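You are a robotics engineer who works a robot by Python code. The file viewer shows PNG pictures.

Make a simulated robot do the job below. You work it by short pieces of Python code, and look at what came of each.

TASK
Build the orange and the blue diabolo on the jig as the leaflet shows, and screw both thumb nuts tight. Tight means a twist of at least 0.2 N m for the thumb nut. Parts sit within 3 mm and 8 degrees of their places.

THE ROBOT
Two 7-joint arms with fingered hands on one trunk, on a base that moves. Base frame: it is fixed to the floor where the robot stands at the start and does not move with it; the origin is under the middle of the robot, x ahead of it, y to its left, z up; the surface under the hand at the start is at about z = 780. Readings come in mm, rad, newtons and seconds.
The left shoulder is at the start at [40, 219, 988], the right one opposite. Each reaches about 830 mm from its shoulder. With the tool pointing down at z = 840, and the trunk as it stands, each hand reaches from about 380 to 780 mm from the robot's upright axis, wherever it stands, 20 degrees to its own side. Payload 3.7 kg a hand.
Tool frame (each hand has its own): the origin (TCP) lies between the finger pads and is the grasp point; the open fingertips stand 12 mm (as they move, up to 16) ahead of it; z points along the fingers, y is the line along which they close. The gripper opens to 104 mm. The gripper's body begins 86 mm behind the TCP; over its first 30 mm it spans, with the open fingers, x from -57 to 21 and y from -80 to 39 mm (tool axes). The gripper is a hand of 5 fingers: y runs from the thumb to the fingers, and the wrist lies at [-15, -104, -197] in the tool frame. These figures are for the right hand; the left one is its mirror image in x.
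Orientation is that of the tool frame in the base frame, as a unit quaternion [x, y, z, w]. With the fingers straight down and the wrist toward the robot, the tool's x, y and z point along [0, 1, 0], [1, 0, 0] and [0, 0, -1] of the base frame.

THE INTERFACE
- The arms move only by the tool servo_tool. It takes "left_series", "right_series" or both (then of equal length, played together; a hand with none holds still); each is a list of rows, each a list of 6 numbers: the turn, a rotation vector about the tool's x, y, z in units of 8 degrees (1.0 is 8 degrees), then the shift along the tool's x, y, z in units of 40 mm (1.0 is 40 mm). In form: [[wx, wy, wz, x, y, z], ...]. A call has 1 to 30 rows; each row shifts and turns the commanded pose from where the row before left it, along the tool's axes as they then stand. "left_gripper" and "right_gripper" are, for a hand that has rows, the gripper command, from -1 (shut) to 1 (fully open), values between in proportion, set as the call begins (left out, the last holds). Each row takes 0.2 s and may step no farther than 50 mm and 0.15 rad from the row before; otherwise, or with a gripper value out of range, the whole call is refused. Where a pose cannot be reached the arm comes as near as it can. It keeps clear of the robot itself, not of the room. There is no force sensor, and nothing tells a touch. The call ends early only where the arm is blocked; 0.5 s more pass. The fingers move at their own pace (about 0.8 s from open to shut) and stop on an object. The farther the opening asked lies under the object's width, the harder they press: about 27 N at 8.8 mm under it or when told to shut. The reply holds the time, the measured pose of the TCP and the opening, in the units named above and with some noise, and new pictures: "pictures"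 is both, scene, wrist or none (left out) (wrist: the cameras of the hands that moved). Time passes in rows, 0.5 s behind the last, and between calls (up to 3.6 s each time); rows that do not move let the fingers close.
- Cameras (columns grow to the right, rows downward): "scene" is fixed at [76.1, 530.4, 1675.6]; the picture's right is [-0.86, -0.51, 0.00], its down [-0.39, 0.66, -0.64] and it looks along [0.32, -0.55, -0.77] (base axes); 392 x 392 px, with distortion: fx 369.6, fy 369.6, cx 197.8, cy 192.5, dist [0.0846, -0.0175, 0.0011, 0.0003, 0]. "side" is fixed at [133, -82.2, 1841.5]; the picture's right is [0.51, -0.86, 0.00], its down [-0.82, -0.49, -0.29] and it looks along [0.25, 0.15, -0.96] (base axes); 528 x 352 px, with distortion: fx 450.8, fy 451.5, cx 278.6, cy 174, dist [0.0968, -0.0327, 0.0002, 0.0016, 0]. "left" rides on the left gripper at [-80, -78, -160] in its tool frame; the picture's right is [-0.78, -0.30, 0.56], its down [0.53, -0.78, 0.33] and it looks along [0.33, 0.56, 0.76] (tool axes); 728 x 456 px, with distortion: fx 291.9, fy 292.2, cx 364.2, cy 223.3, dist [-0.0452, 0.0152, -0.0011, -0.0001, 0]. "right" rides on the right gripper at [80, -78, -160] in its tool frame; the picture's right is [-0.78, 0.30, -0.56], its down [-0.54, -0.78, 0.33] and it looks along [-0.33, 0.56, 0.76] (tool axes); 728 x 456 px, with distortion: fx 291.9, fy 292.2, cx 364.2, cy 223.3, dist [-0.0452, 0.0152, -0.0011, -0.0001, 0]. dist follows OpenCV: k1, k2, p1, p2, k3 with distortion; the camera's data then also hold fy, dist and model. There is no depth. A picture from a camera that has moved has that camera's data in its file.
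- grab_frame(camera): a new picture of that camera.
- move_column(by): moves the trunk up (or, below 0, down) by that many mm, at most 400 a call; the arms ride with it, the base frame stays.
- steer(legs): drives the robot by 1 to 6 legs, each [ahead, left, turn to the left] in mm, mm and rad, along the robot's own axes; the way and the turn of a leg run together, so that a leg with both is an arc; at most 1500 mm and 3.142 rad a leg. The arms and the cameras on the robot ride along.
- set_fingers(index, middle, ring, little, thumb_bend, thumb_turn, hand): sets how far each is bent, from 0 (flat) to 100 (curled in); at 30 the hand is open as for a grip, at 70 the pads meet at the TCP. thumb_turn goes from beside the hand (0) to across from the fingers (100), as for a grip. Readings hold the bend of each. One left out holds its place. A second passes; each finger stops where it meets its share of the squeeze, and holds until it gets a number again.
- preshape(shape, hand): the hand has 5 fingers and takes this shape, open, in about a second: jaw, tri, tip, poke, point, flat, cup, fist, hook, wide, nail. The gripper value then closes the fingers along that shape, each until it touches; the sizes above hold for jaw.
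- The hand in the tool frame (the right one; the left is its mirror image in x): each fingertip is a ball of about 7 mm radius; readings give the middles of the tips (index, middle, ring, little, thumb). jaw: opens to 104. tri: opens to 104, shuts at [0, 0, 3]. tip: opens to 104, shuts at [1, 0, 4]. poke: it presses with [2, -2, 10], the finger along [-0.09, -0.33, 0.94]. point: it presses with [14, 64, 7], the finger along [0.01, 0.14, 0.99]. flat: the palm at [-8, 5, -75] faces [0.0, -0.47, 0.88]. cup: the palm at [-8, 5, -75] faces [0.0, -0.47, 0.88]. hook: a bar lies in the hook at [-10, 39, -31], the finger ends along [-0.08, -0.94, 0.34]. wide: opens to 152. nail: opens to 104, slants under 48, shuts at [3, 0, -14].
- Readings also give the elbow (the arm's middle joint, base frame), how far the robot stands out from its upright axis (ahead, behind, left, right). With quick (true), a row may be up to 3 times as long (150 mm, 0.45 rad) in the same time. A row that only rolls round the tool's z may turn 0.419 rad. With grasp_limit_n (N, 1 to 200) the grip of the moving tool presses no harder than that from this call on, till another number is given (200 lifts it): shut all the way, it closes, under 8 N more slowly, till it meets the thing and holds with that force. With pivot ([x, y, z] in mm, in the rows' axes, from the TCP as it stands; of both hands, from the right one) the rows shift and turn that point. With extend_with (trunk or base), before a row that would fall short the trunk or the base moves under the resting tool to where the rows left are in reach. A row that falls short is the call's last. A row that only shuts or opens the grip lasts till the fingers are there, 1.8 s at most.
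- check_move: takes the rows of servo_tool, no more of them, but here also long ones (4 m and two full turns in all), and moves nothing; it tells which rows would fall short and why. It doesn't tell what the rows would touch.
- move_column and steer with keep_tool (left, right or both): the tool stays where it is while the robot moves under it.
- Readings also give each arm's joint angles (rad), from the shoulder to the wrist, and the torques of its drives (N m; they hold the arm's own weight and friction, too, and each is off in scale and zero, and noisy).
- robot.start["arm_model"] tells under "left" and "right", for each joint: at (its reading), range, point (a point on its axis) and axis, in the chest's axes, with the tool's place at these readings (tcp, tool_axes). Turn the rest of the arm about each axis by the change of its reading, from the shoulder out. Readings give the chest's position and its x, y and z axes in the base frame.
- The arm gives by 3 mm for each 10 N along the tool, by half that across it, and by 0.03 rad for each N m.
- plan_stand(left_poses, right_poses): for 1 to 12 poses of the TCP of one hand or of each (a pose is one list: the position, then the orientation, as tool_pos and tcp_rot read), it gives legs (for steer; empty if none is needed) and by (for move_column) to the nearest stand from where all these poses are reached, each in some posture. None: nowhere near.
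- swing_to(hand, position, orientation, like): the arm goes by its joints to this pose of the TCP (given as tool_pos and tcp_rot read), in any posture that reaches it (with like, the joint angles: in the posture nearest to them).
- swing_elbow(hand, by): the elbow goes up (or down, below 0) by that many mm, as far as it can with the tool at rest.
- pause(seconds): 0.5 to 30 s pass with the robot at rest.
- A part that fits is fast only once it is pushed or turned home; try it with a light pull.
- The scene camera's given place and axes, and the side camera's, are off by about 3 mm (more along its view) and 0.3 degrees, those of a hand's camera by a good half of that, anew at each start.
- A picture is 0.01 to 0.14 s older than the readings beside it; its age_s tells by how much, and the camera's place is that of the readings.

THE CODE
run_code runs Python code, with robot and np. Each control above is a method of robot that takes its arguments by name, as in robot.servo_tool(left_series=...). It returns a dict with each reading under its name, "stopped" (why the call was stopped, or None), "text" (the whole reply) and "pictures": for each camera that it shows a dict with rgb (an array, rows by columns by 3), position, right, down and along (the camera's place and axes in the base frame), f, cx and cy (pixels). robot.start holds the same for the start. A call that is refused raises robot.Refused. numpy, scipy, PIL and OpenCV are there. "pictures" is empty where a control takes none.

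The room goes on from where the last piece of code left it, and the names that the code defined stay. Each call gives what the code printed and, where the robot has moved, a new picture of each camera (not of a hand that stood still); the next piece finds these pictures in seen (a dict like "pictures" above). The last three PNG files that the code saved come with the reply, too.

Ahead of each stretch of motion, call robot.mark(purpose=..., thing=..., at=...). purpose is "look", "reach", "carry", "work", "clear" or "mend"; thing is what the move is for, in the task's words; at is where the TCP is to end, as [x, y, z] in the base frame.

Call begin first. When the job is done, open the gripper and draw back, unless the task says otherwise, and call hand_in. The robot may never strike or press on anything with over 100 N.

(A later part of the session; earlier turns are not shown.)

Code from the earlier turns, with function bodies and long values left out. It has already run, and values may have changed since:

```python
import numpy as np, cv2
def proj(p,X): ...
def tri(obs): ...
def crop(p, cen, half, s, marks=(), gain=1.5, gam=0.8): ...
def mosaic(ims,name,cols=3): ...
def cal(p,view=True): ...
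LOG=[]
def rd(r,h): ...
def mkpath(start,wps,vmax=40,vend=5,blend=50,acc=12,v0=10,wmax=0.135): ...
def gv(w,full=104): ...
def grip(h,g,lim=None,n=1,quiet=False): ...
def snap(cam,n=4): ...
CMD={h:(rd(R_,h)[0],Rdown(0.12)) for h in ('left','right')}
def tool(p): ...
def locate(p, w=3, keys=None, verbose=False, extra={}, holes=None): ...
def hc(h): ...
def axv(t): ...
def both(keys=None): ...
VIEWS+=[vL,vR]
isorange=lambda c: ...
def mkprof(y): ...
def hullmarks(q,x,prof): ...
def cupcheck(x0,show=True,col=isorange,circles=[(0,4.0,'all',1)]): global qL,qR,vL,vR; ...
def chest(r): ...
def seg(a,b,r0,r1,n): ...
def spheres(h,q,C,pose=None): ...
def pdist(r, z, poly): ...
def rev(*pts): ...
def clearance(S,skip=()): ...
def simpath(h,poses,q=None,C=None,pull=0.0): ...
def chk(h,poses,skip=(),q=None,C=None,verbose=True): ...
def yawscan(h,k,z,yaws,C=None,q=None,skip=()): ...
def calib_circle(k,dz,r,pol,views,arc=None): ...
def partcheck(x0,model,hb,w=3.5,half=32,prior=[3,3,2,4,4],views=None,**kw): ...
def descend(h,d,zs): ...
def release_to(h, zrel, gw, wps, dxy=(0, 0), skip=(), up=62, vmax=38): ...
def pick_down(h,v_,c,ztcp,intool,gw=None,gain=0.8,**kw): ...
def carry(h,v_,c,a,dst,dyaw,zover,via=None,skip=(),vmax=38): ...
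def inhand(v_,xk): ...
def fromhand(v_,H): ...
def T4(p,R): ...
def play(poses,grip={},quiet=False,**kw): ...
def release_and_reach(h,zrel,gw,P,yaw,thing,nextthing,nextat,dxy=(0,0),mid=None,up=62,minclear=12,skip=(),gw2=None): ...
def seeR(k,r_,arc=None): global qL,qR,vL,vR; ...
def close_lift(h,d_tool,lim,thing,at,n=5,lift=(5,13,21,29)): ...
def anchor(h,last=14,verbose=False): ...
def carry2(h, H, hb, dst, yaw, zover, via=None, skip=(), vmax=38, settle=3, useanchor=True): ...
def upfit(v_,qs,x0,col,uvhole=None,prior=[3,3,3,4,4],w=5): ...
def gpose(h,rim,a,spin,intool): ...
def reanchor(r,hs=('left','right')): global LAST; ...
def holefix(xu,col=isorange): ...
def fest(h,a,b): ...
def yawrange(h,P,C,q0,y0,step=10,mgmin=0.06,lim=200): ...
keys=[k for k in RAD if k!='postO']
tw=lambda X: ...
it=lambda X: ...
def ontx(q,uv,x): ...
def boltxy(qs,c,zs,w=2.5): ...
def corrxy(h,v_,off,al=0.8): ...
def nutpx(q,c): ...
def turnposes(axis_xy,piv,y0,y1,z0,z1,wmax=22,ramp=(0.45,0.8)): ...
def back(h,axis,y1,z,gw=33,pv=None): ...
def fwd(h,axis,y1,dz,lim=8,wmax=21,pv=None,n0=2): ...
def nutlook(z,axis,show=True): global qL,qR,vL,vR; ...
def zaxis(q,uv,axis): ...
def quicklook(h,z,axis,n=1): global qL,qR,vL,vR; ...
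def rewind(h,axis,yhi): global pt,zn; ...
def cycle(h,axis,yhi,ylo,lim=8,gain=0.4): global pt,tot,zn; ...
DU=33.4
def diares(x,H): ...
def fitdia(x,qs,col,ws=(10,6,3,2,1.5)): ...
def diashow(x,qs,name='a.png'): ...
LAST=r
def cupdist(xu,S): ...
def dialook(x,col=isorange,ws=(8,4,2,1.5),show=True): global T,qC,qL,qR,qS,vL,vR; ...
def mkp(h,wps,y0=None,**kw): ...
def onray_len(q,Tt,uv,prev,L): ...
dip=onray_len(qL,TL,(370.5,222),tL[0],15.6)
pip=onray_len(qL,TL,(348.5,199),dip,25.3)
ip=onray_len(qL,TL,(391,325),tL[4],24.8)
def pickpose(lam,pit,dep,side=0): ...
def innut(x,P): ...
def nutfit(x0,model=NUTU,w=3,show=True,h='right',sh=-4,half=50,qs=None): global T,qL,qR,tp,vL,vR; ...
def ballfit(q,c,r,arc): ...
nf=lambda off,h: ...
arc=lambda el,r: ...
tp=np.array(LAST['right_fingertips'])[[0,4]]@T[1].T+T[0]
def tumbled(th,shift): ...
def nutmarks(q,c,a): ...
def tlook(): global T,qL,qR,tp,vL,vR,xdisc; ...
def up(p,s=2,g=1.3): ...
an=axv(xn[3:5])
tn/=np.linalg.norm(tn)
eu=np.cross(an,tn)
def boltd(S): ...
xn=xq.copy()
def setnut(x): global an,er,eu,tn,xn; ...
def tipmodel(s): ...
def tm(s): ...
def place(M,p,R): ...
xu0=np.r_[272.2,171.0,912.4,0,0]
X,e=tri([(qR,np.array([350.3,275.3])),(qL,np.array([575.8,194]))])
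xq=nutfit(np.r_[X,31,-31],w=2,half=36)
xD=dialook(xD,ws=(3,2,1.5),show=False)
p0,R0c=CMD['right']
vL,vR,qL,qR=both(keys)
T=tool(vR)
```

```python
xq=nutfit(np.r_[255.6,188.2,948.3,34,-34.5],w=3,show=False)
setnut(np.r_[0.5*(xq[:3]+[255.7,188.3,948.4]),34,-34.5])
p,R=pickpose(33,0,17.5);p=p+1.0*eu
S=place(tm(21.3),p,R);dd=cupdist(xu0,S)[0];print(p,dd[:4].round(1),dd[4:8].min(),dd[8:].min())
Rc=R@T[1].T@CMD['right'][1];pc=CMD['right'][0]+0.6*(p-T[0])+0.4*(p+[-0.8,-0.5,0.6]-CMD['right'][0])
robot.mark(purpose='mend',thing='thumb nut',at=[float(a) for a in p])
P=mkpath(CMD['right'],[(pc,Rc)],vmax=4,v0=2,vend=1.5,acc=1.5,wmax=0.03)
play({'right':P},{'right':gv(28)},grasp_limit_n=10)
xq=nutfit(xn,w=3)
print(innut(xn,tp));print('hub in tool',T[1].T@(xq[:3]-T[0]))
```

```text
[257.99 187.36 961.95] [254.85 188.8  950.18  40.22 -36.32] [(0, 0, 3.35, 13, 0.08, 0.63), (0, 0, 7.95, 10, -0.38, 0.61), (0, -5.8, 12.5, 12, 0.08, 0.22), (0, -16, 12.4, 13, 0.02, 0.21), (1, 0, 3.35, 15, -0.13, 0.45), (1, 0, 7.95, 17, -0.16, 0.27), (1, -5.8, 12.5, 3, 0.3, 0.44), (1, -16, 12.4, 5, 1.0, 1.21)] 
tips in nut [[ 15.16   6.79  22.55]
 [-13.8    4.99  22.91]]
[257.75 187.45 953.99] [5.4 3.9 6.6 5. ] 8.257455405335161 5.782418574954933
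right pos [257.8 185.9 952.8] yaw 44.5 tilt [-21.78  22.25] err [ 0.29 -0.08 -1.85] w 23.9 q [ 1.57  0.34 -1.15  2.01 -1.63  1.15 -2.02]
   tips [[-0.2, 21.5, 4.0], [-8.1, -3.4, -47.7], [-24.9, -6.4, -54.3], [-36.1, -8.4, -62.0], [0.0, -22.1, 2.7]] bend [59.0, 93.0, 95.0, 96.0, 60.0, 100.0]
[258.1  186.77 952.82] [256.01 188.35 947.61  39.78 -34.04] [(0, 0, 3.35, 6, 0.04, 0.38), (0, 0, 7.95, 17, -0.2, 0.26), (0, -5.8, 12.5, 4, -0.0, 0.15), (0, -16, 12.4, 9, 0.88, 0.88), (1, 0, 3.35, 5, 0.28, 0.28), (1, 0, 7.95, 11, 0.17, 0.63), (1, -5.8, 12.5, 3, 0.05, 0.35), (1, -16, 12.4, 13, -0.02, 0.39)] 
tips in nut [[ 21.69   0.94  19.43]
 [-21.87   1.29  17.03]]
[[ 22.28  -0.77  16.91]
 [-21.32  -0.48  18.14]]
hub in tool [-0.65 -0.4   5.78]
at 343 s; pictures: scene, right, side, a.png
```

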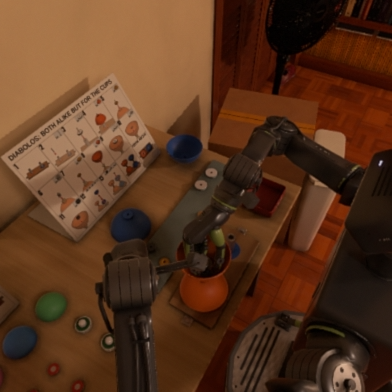

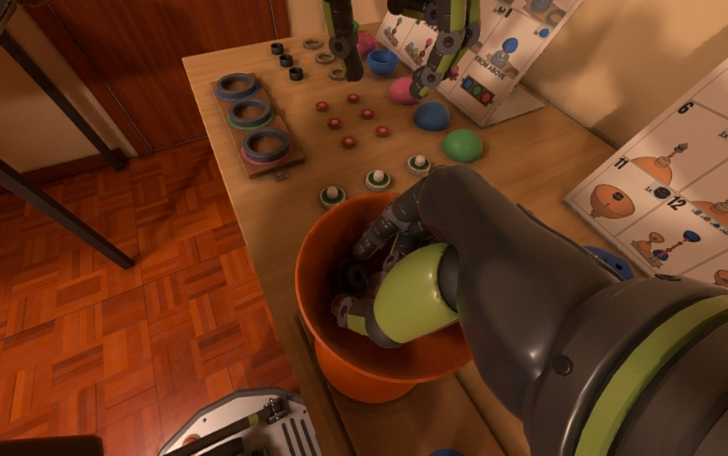

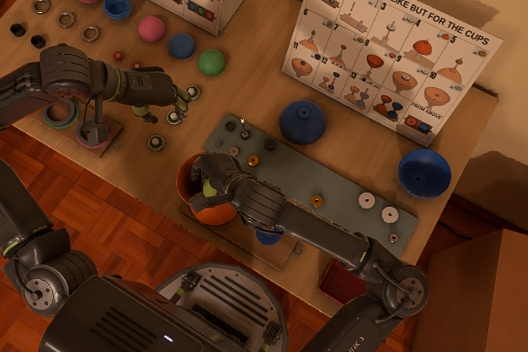

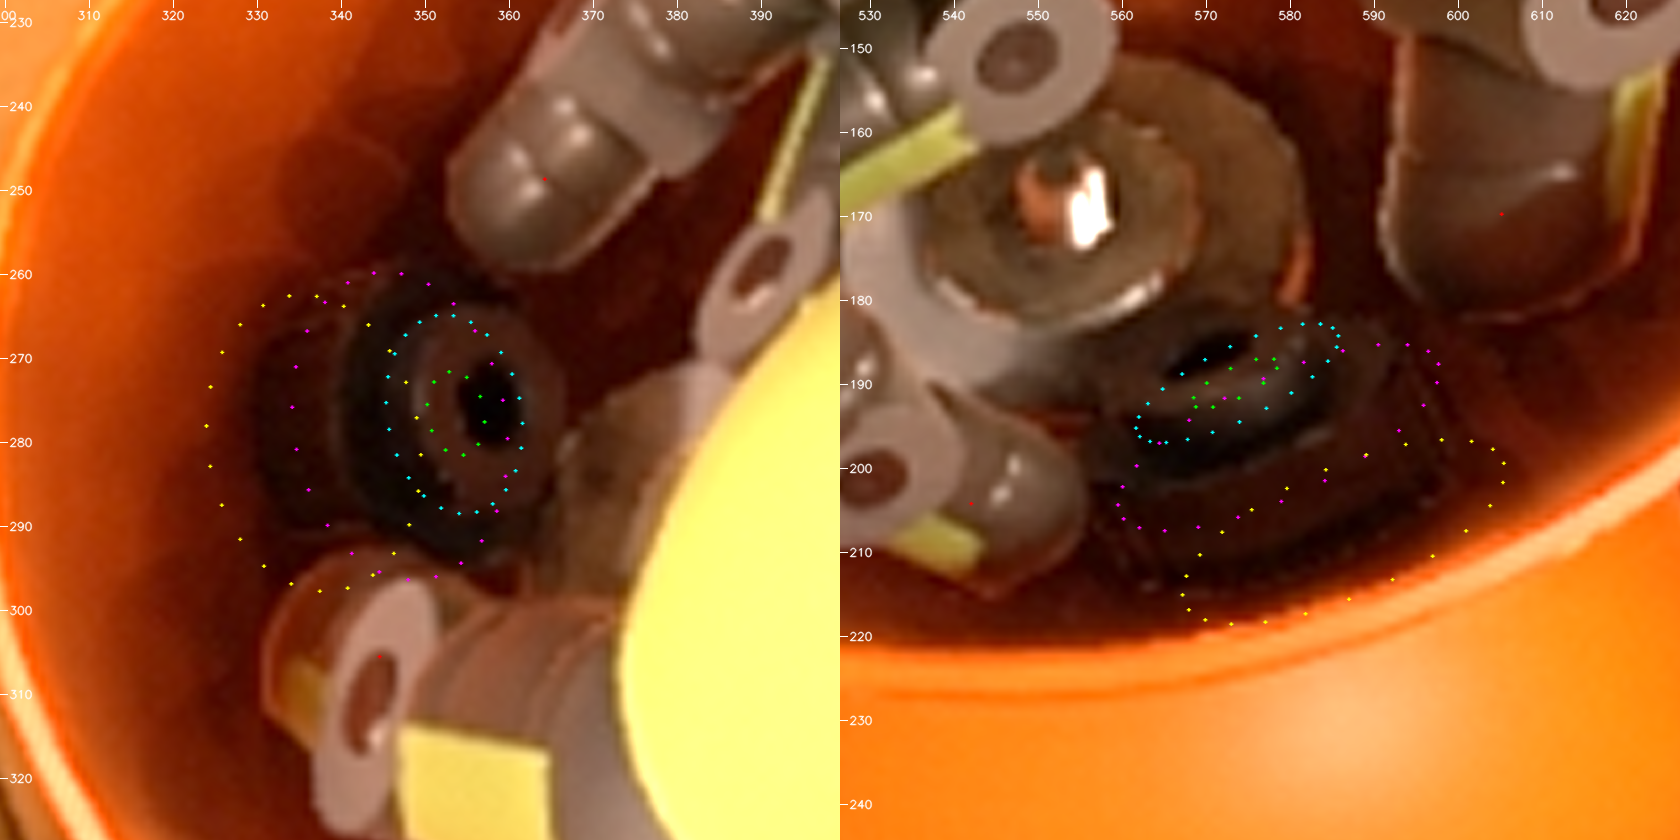

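```python
X,e=tri([(qR,np.array([357.4,276.1])),(qL,np.array([570.5,186.4]))]);print(X,e)
xq=nutfit(np.r_[X,35,-35],w=2,half=40)
print('hub in tool',T[1].T@(xq[:3]-T[0]),T[1].T@axv(xq[3:5]));xD=dialook(xD,ws=(4,3,2,1.5),show=False)
xu=np.r_[xD[:3]+DU*axv(xD[3:5]),xD[3:5]];T=tool(vR);S=place(tm(21.3),*T);print(cupdist(xu,S)[0].round(1))
```

```text
[258.06 186.78 949.25] [ 0.01 -0.    0.01  0.  ]
[258.1  186.77 952.82] [258.5  187.06 949.01  30.75 -32.05] [(0, 0, 3.35, 22, -0.11, 0.25), (0, 0, 7.95, 31, -0.05, 0.2), (0, -5.8, 12.5, 9, 0.25, 0.26), (0, -16, 12.4, 8, 0.04, 0.15), (1, 0, 3.35, 23, -0.13, 0.34), (1, 0, 7.95, 25, -0.06, 0.25), (1, -5.8, 12.5, 8, 0.47, 0.47), (1, -16, 12.4, 5, 0.29, 0.96)] 
tips in nut [[ 21.01   1.87  14.69]
 [-22.58   2.09  16.39]]
hub in tool [-2.13  0.47  3.16] [-0.14 -0.01 -0.99]
tcp [ 340.05  298.43 1015.56] dia [272.88 171.11 878.77   1.36  -0.77] e 0.22 tilt 1.6 dir -29 head top [272.31 171.44 854.78]
[ 2.8  2.3  4.2  3.7 29.2 23.2 10.8 14.9  4.7  6.5  8.1  9.4 10.2 10.2 12.5 14.1 15.  15.8  4.3  6.7  8.3  9.1  9.   9.   9.3  8.9  9.7 12.1 42.1 25.7 14.2]
at 343 s; pictures: a.png
```

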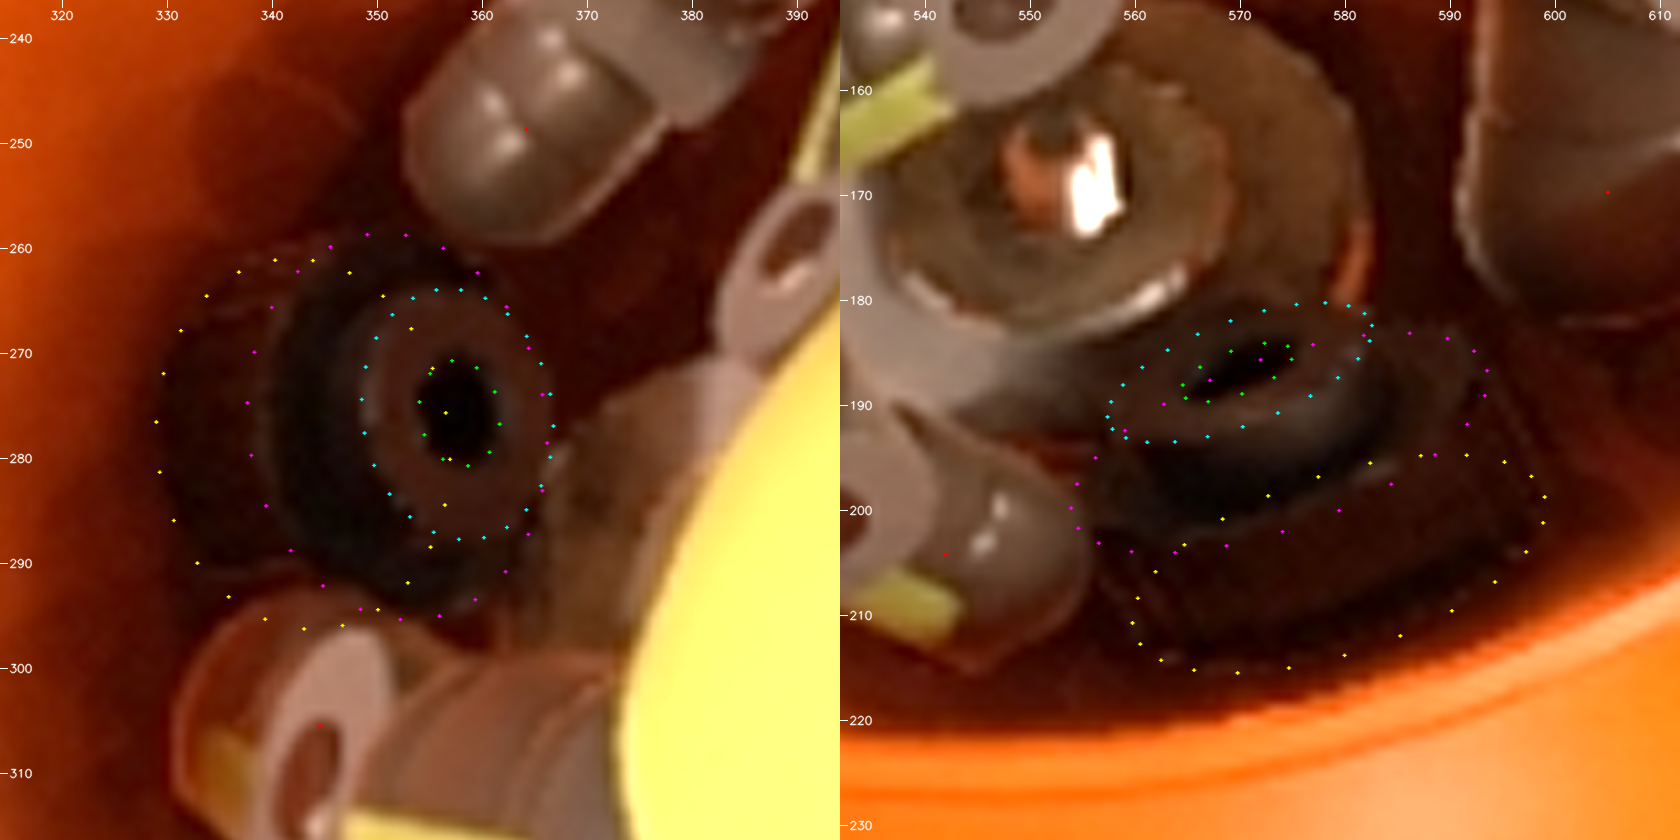

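```python
p0,R0c=CMD['right']
play({'right':[(p0+t*(-6.0*an+0.5*tn-0.3*eu),R0c) for t in(.25,.55,.82,1)]})
xq=nutfit(np.r_[255.2,189,947.8,31,-32],w=4,half=40)
print('hub in tool',T[1].T@(xq[:3]-T[0]),T[1].T@axv(xq[3:5]));xD=dialook(xD,ws=(4,3,2,1.5),show=False)
```

```text
right pos [255.  189.8 949. ] yaw 44.5 tilt [-21.78  22.25] err [-0.1   0.66 -1.12] w 26.6 q [ 1.56  0.33 -1.15  2.01 -1.65  1.15 -2.  ]
   tips [[-0.2, 21.5, 4.0], [-8.1, -3.4, -47.7], [-24.2, -6.9, -54.8], [-36.6, -9.1, -63.2], [-0.9, -19.1, 2.0]] bend [59.0, 93.0, 95.0, 96.0, 59.0, 100.0]
[254.19 190.48 950.02] [255.92 190.36 947.73  41.49 -41.02] [(0, 0, 3.35, 15, 0.0, 0.61), (0, 0, 7.95, 24, -0.09, 0.43), (0, -5.8, 12.5, 11, -0.07, 0.15), (0, -16, 12.4, 9, 0.06, 0.36), (1, 0, 3.35, 18, 0.07, 0.26), (1, 0, 7.95, 22, -0.09, 0.2), (1, -5.8, 12.5, 13, 0.82, 0.82), (1, -16, 12.4, 7, 0.67, 0.91)] 
tips in nut [[ 20.4    1.22  12.99]
 [-20.23   1.03  14.52]]
hub in tool [-2.33  1.14  1.22] [-0.32  0.01 -0.95]
tcp [ 339.37  298.24 1015.84] dia [272.96 172.13 878.52   1.42   0.74] e 0.19 tilt 1.6 dir 28 head top [272.37 171.82 854.53]
at 344 s; pictures: scene, side, a.png
```

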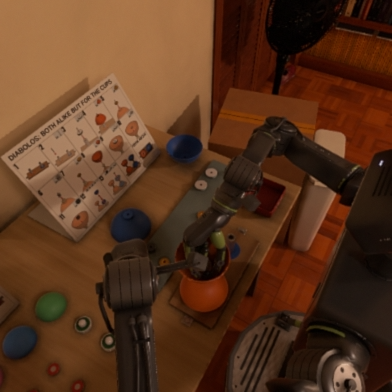

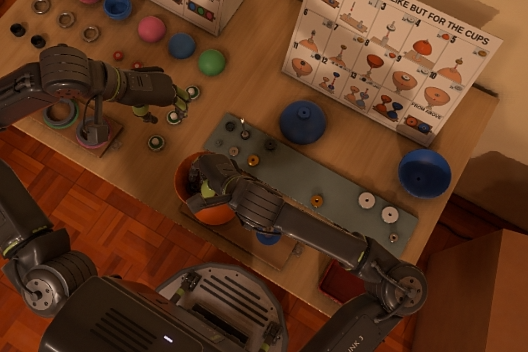

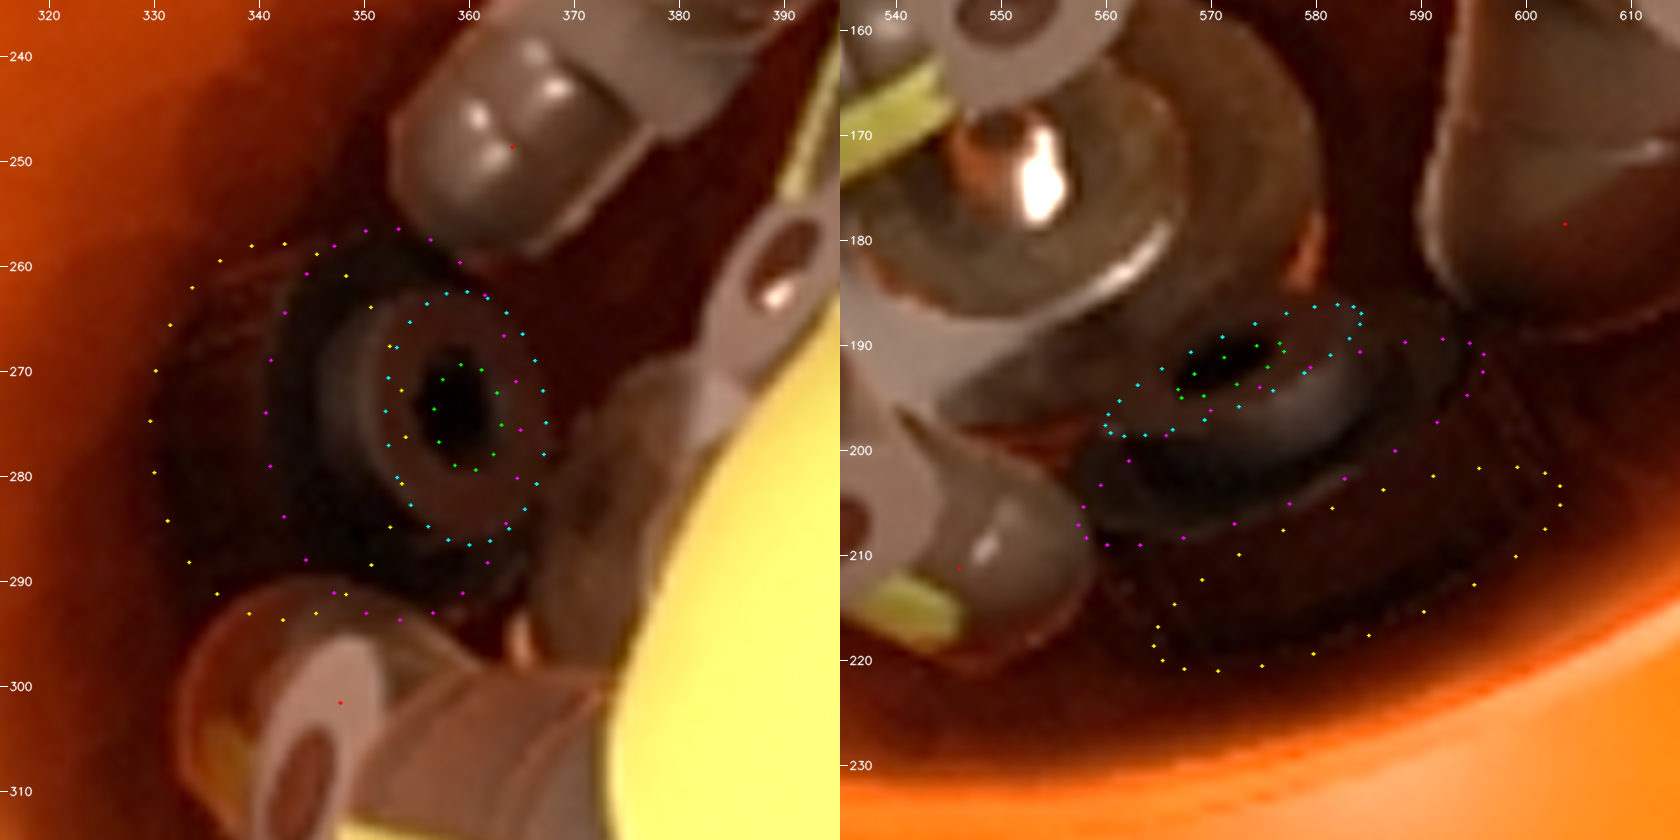

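```python
print(fest('right',LOG[-2],LOG[-1]))
p0,R0c=CMD['right']
play({'right':[(p0+t*(-2.0*an),R0c) for t in(.3,.6,.85,1,1,1)]},{'right':gv(16)},grasp_limit_n=4)
print(fest('right',LOG[-3],LOG[-1]))
vR=snap('right',1);vL=snap('left',1);locate(vR,keys=keys);locate(vL,keys=keys);qR=cal(vR);qL=cal(vL);T=tool(vR)
tp=np.array(LAST['right_fingertips'])[[0,4]]@T[1].T+T[0]
mosaic([crop(q,proj(q,xq[:3]-4*an)[0],40,10.5,[proj(q,tp)],2.6) for q in(qR,qL)],'a.png')
```

```text
dtq [-0.87 -0.7  -2.97 -0.34 -0.17  0.61 -0.2 ] F on tool [-1.37 -3.75  6.3 ] Jz [ 0.28 -0.    0.42 -0.06 -0.01 -0.15  0.03] res [ 0.82 -0.15 -0.51 -0.11  0.12  0.14 -0.12]
[-1.37 -3.75  6.3 ]
right pos [253.3 190.  949. ] yaw 44.6 tilt [-21.53  22.12] err [-0.83 -0.13  0.32] w 17.8 q [ 1.56  0.33 -1.16  2.01 -1.65  1.15 -2.  ]
   tips [[0.6, 15.4, 3.7], [-7.9, -3.0, -53.9], [-25.1, -6.9, -62.3], [-36.3, -7.1, -67.1], [-0.4, -18.1, 3.4]] bend [62.0, 98.0, 99.0, 100.0, 62.0, 100.0]
dtq [-1.03 -1.   -2.31 -0.06  0.16  0.46 -0.03] F on tool [-0.28 -3.56  5.28] Jz [ 0.28 -0.    0.42 -0.06 -0.01 -0.15  0.03] res [ 0.43 -0.12 -0.25 -0.18  0.23  0.17  0.02]
[-0.28 -3.56  5.28]
at 346 s; pictures: scene, right, side, a.png
```

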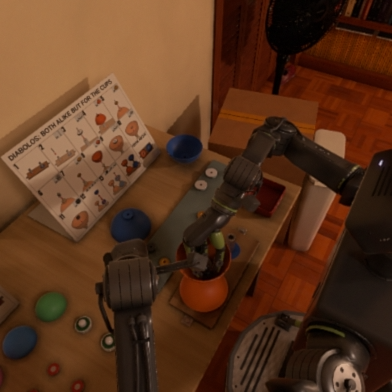

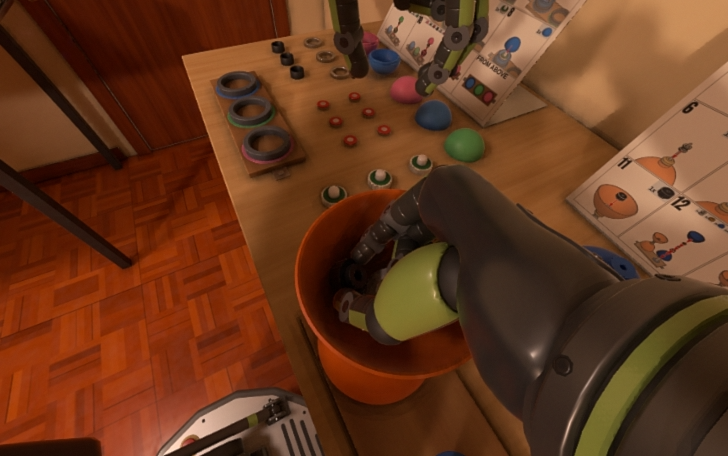

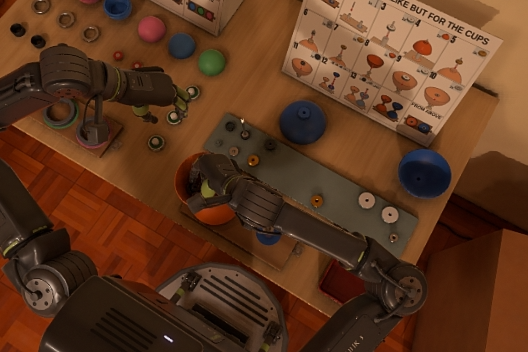

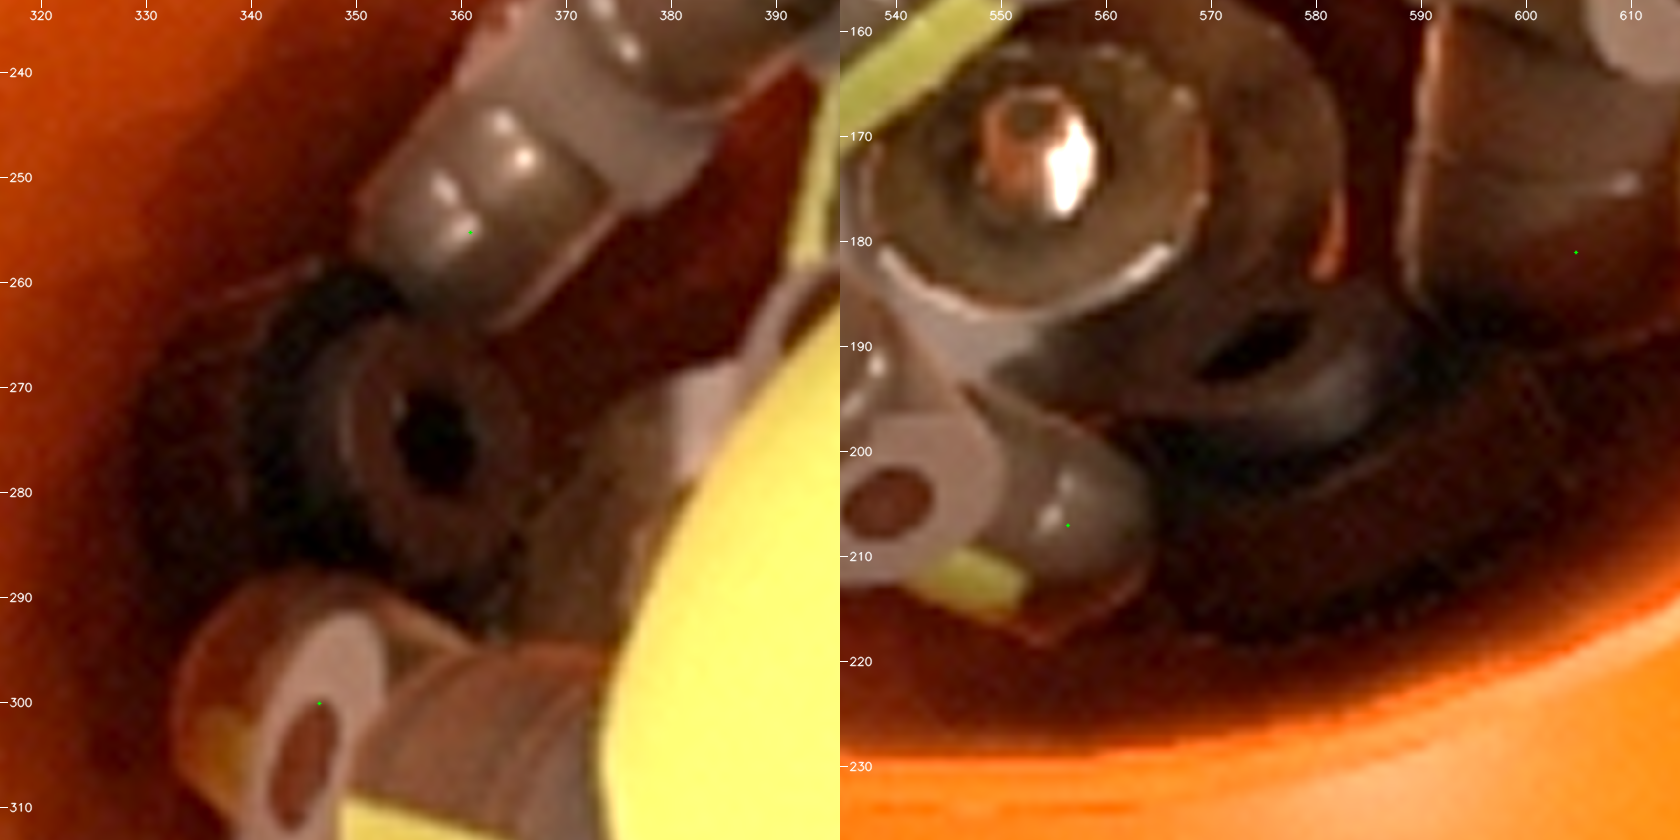

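```python
p0,R0c=CMD['right']
play({'right':[(p0+t*(13*an+3*eu),R0c) for t in(.1,.25,.42,.6,.76,.9,1)]})
vR=snap('right',1);vL=snap('left',1);locate(vR,keys=keys);locate(vL,keys=keys);qR=cal(vR);qL=cal(vL);T=tool(vR)
tp=np.array(LAST['right_fingertips'])[[0,4]]@T[1].T+T[0]
mosaic([crop(q,proj(q,xq[:3])[0],46,9,[proj(q,tp)],2.6) for q in(qR,qL)],'a.png')
```

```text
right pos [259.  185.8 959. ] yaw 44.5 tilt [-21.76  22.34] err [ 0.07  0.56 -1.12] w 16.3 q [ 1.58  0.33 -1.14  1.99 -1.62  1.16 -2.02]
   tips [[0.7, 14.4, 3.8], [-9.3, -4.0, -48.1], [-25.7, -6.9, -55.9], [-35.7, -8.0, -62.4], [0.2, -16.9, 3.1]] bend [64.0, 93.0, 95.0, 96.0, 64.0, 100.0]
at 348 s; pictures: scene, right, side, a.png
```

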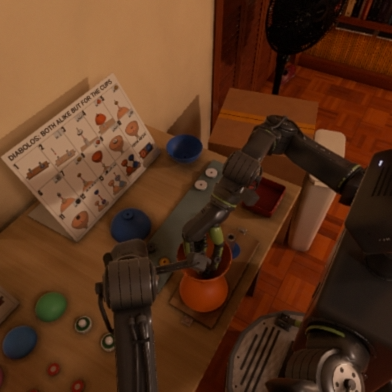

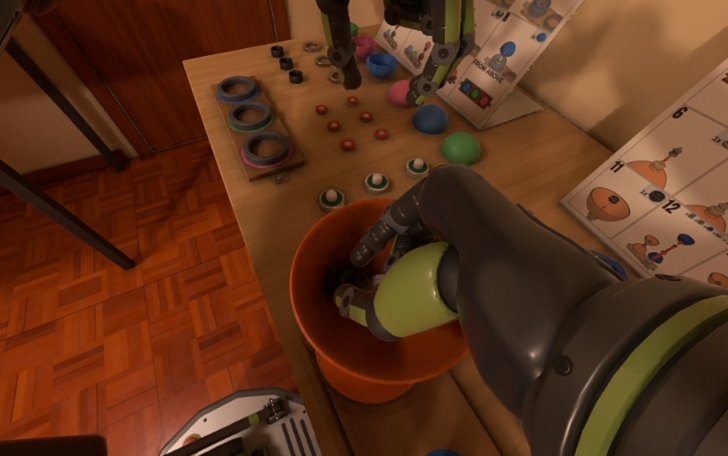

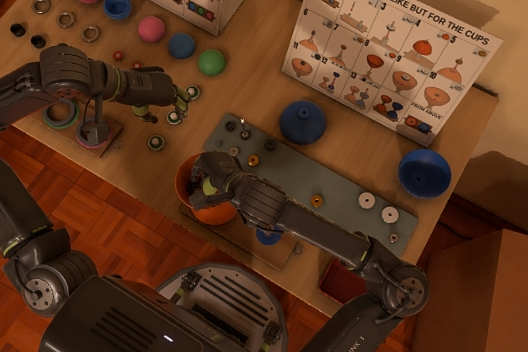

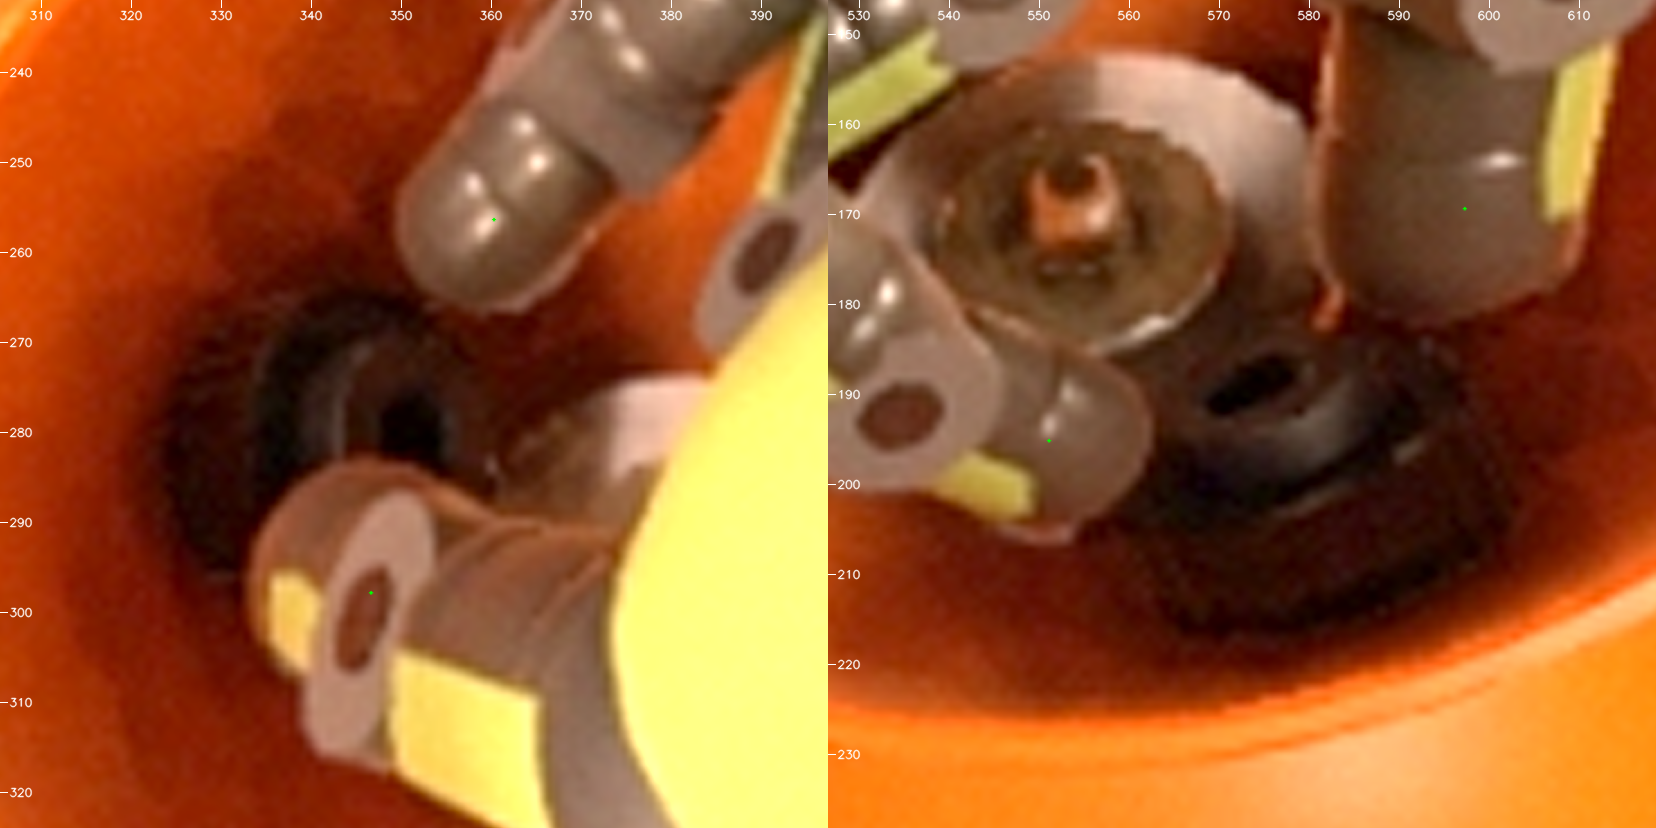

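```python
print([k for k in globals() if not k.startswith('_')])
for i in range(66,78):
    r=LOG[i];p,R=rd(r,'right');print(i,r['time_s'],p.round(1),r['right_shape'],r['right_width'],np.array(r['right_fingertips'])[[0,4]].tolist(),r['right_bend'])
print([ (i,v['cam'],np.round(v.get('tips',np.zeros((5,3)))[[0,4]],0).tolist()) for i,v in enumerate(VIEWS)] if 'VIEWS' in globals() else '')
```

```text
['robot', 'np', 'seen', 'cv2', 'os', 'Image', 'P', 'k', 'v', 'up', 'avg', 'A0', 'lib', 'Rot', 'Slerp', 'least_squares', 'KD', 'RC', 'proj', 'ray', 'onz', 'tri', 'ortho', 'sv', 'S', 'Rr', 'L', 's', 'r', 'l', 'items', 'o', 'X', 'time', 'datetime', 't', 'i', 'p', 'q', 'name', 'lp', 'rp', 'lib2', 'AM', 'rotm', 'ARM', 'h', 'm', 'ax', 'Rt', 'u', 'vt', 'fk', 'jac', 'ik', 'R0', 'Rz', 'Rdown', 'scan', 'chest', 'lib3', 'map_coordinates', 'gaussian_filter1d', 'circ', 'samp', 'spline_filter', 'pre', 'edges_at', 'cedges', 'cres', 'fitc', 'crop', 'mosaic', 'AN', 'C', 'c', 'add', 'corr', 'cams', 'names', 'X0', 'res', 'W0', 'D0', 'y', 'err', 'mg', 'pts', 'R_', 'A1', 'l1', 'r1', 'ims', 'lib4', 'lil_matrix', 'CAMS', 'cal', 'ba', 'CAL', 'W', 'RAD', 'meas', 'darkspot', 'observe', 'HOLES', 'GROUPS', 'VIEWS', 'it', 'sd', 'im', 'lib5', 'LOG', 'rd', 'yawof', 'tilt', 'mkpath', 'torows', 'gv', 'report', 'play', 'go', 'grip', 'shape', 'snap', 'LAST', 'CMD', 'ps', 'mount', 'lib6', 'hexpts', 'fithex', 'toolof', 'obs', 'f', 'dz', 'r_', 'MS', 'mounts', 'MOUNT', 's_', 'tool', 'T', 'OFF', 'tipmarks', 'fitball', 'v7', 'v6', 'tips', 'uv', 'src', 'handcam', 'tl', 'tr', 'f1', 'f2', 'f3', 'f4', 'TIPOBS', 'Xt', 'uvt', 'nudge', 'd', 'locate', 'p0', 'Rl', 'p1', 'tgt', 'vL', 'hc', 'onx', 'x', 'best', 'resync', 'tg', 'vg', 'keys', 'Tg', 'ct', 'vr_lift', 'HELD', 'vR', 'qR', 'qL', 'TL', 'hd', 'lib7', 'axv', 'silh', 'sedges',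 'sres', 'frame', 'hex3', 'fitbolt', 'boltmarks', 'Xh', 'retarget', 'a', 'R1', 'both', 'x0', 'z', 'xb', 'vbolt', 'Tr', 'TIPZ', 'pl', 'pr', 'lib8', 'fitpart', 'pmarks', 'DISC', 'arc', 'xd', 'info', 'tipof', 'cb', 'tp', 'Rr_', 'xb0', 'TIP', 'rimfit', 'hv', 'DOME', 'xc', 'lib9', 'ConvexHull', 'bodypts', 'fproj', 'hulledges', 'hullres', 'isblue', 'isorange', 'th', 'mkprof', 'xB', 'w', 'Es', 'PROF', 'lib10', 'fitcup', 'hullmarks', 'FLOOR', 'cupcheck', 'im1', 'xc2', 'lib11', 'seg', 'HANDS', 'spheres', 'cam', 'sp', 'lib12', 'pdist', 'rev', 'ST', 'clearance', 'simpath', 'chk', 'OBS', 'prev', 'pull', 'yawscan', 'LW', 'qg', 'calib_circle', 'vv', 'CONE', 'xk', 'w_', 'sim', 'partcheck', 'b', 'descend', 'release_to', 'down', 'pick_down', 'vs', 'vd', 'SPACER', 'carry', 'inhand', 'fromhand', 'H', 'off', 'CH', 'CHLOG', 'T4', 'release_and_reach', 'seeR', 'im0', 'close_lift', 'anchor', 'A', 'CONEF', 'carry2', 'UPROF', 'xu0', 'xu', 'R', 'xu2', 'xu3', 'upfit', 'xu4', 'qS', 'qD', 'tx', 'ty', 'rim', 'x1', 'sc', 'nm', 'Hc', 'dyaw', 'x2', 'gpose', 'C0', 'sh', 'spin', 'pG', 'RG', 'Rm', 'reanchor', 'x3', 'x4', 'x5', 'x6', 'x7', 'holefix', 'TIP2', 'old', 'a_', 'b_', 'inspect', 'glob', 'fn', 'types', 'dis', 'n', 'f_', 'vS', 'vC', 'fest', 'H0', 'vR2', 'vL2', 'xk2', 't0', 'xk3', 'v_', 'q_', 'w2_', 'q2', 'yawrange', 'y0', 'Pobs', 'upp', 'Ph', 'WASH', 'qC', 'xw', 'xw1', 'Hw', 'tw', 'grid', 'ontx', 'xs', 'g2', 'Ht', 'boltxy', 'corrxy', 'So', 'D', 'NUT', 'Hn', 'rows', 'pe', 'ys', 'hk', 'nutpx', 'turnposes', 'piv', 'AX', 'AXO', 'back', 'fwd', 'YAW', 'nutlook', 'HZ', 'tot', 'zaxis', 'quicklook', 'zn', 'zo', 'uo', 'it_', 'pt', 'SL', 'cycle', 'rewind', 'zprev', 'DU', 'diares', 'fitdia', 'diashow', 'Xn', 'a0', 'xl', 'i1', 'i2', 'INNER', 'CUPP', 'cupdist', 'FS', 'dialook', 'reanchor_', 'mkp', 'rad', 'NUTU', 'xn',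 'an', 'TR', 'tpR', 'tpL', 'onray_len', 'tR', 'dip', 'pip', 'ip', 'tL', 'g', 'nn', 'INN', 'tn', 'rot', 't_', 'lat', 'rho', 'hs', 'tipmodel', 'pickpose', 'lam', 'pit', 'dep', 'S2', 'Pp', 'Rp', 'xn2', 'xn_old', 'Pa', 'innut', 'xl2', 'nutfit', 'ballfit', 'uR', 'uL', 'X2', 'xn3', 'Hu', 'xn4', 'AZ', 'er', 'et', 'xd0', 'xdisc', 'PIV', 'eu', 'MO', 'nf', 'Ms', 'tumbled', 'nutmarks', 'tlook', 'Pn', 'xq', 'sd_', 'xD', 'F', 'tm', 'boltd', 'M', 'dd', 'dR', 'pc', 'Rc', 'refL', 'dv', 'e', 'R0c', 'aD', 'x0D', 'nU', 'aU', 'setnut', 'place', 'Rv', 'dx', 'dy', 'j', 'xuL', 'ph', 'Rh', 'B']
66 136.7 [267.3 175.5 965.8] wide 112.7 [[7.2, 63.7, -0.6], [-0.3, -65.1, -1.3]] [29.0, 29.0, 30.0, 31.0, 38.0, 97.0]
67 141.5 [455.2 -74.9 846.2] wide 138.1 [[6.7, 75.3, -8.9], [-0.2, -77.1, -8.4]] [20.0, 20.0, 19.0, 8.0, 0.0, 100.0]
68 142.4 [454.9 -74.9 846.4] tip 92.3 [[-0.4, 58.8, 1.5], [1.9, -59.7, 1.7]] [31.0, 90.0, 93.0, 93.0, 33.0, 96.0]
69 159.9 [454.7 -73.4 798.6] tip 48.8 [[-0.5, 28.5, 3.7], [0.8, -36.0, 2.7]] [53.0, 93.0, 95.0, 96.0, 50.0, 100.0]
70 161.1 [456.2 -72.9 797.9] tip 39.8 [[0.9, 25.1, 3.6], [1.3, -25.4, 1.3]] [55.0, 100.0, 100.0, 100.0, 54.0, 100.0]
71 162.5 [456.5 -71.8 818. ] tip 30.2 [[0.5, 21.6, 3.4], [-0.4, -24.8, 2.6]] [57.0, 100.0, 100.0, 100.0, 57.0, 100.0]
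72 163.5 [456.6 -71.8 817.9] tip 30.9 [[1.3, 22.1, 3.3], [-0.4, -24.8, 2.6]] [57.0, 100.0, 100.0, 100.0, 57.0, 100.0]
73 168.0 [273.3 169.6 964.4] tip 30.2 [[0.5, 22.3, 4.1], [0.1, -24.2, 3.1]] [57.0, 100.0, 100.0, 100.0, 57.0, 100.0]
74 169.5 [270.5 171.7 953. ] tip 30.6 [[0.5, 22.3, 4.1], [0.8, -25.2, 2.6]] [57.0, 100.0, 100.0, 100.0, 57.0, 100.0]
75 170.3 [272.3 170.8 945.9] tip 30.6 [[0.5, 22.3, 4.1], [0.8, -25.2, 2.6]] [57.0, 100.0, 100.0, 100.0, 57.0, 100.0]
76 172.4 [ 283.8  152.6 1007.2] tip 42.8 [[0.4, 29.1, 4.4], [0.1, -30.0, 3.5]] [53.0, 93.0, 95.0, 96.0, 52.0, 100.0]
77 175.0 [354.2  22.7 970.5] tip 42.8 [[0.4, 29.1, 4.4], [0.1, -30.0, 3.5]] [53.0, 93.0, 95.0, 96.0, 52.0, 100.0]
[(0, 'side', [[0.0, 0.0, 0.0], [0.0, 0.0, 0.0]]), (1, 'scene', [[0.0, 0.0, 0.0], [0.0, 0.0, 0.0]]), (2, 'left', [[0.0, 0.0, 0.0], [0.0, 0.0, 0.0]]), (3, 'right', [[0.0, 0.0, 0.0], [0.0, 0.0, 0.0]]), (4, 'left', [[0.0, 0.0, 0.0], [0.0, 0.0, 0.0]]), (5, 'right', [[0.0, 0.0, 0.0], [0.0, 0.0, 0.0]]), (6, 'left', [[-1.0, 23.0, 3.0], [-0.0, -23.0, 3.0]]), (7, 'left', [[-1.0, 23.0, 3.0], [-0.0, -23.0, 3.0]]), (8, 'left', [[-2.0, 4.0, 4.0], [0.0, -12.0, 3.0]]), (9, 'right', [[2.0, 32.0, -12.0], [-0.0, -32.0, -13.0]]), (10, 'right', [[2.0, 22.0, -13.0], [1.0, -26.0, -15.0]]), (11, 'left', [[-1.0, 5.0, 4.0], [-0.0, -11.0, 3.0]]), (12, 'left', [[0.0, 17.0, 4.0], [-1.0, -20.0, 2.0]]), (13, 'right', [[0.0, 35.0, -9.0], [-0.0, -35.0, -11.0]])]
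at 348 s; pictures: none, as the robot has not moved
```

```python
xq=nutfit(np.r_[255.6,188.2,948.3,34,-34.5],w=3,show=False)
setnut(np.r_[0.5*(xq[:3]+[255.7,188.3,948.4]),33,-33.5])
p,R=pickpose(28,0,11.0);p=p+0.5*eu
Rc=R@T[1].T@CMD['right'][1];pc=CMD['right'][0]+0.6*(p-T[0])+0.4*(p+[-0.3,-0.8,0.3]-CMD['right'][0])
robot.mark(purpose='mend',thing='thumb nut',at=[float(a) for a in p])
P=mkpath(CMD['right'],[(pc+7*an,Rc,2),(pc,Rc)],vmax=3,v0=1.5,vend=1.5,acc=1,wmax=0.04)
play({'right':P},{'right':gv(32)},grasp_limit_n=10)
xD=dialook(xD,ws=(5,3,2,1.5),show=False)
vL,vR,qL,qR=both(keys);T=tool(vR)
tp=np.array(LAST['right_fingertips'])[[0,4]]@T[1].T+T[0]
mosaic([crop(q,proj(q,xq[:3]-4*an)[0],42,10,[proj(q,tp)],2.6) for q in(qR,qL)],'a.png')
```

```text
[258.43 186.52 959.42] [255.48 187.56 948.59  40.83 -38.29] [(0, 0, 3.35, 13, -0.05, 0.45), (0, 0, 7.95, 20, -0.55, 0.62), (0, -5.8, 12.5, 13, -0.04, 0.22), (0, -16, 12.4, 14, 0.08, 0.44), (1, 0, 3.35, 20, -0.41, 0.54), (1, 0, 7.95, 19, -0.12, 0.88), (1, -5.8, 12.5, 14, 0.14, 0.3), (1, -16, 12.4, 13, 0.06, 0.21)] 
tips in nut [[ 15.55   6.05  21.98]
 [-15.76   5.66  21.5 ]]
right pos [255.  189.2 948.3] yaw 44.6 tilt [-18.92  19.02] err [-0.2   0.35 -0.51] w 33.2 q [ 1.61  0.3  -1.18  2.   -1.66  1.19 -2.  ]
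   tips [[-0.8, 22.1, 3.6], [-8.9, -4.0, -46.9], [-25.7, -6.9, -55.9], [-35.7, -8.0, -62.4], [0.0, -23.2, 2.9]] bend [57.0, 93.0, 95.0, 96.0, 57.0, 100.0]
tcp [ 339.77  298.28 1015.84] dia [271.81 172.66 878.6   -0.29   1.25] e 0.19 tilt 1.3 dir 103 head top [271.93 172.14 854.6 ]
at 349 s; pictures: scene, right, side, a.png
```

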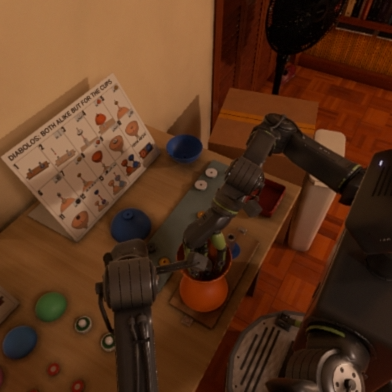

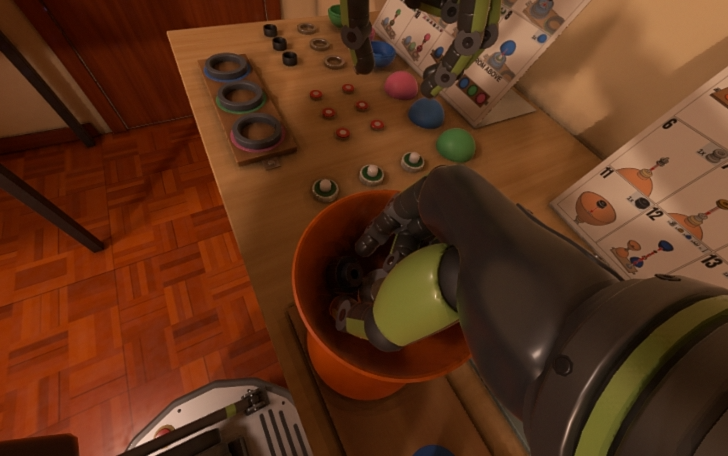

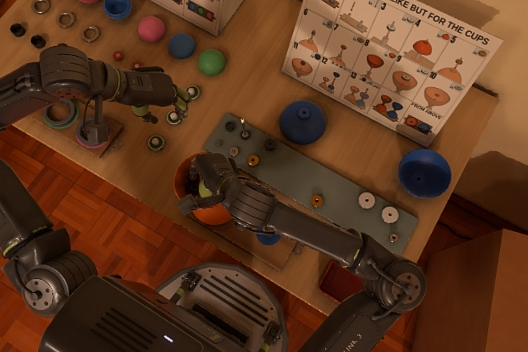

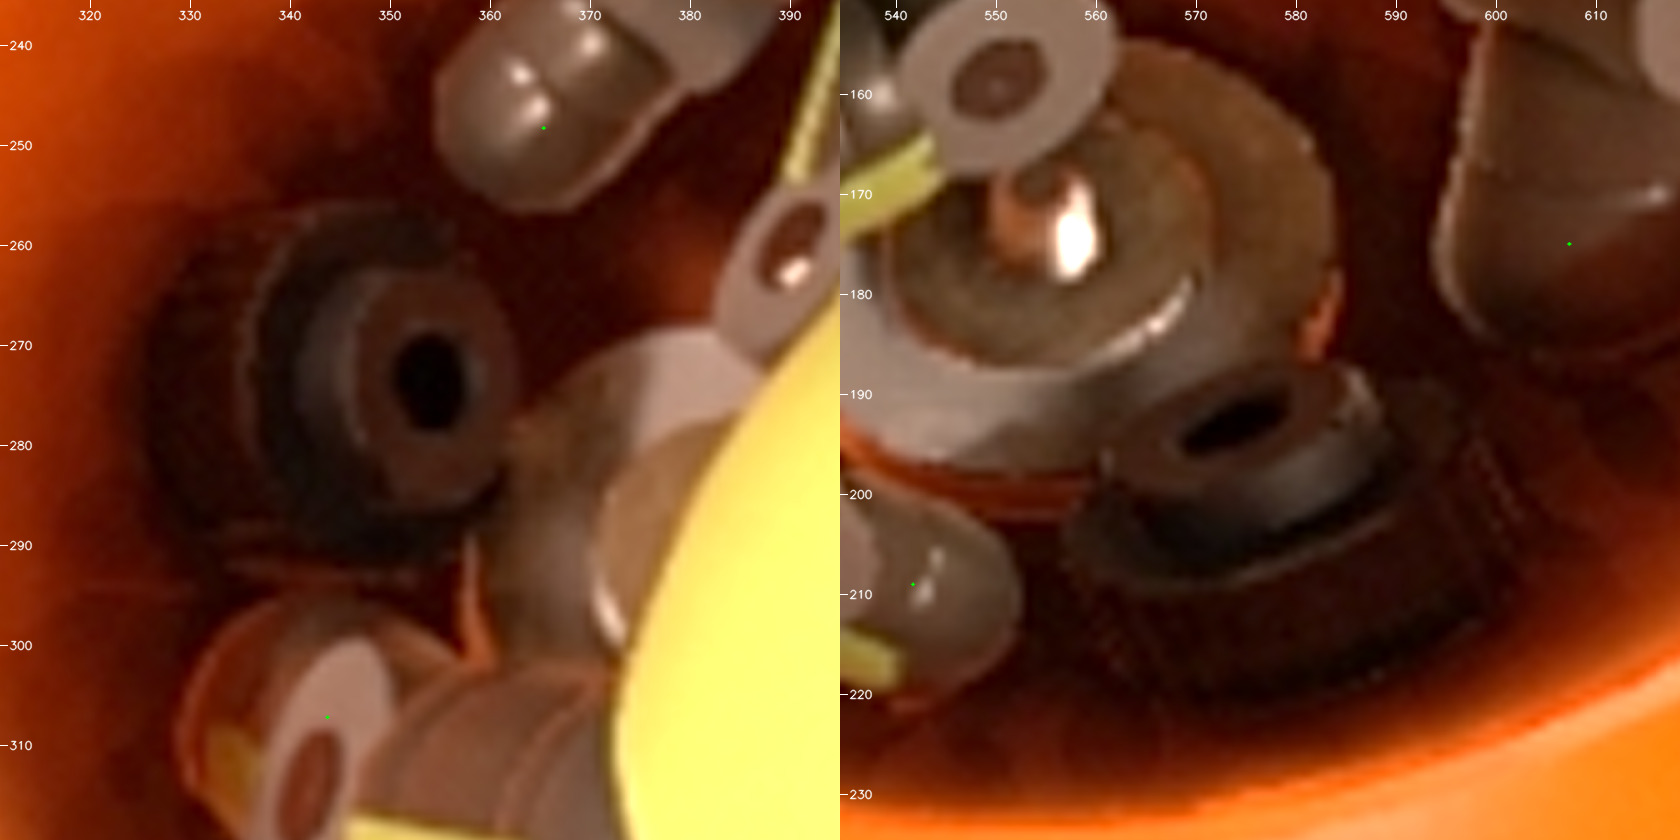

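```python
X,e=tri([(qR,np.array([354.1,273.6])),(qL,np.array([573.8,193]))]);print(X,e)
xq=nutfit(np.r_[X,31,-32],w=2,half=40)
print('hub in tool',T[1].T@(xq[:3]-T[0]),T[1].T@axv(xq[3:5]))
print(dip,pip,ip)
```

```text
[254.84 190.94 947.7 ] [-0.1   0.03 -0.08 -0.05]
[256.63 189.43 948.85] [255.12 190.71 947.62  30.34 -32.52] [(0, 0, 3.35, 23, 0.11, 0.3), (0, 0, 7.95, 29, 0.02, 0.33), (0, -5.8, 12.5, 11, 0.35, 0.49), (0, -16, 12.4, 12, 0.06, 0.18), (1, 0, 3.35, 23, -0.12, 0.25), (1, 0, 7.95, 29, -0.14, 0.18), (1, -5.8, 12.5, 12, 0.48, 0.48), (1, -16, 12.4, 9, 0.66, 0.86)] 
tips in nut [[ 22.24  -2.29  14.35]
 [-23.03  -1.3   15.96]]
hub in tool [ 1.16 -0.18  2.02] [-0.22 -0.02 -0.97]
[-16.76  32.28 -10.09] [-18.88  38.23 -34.73] [ -9.75 -36.48 -18.87]
at 349 s; pictures: a.png
```

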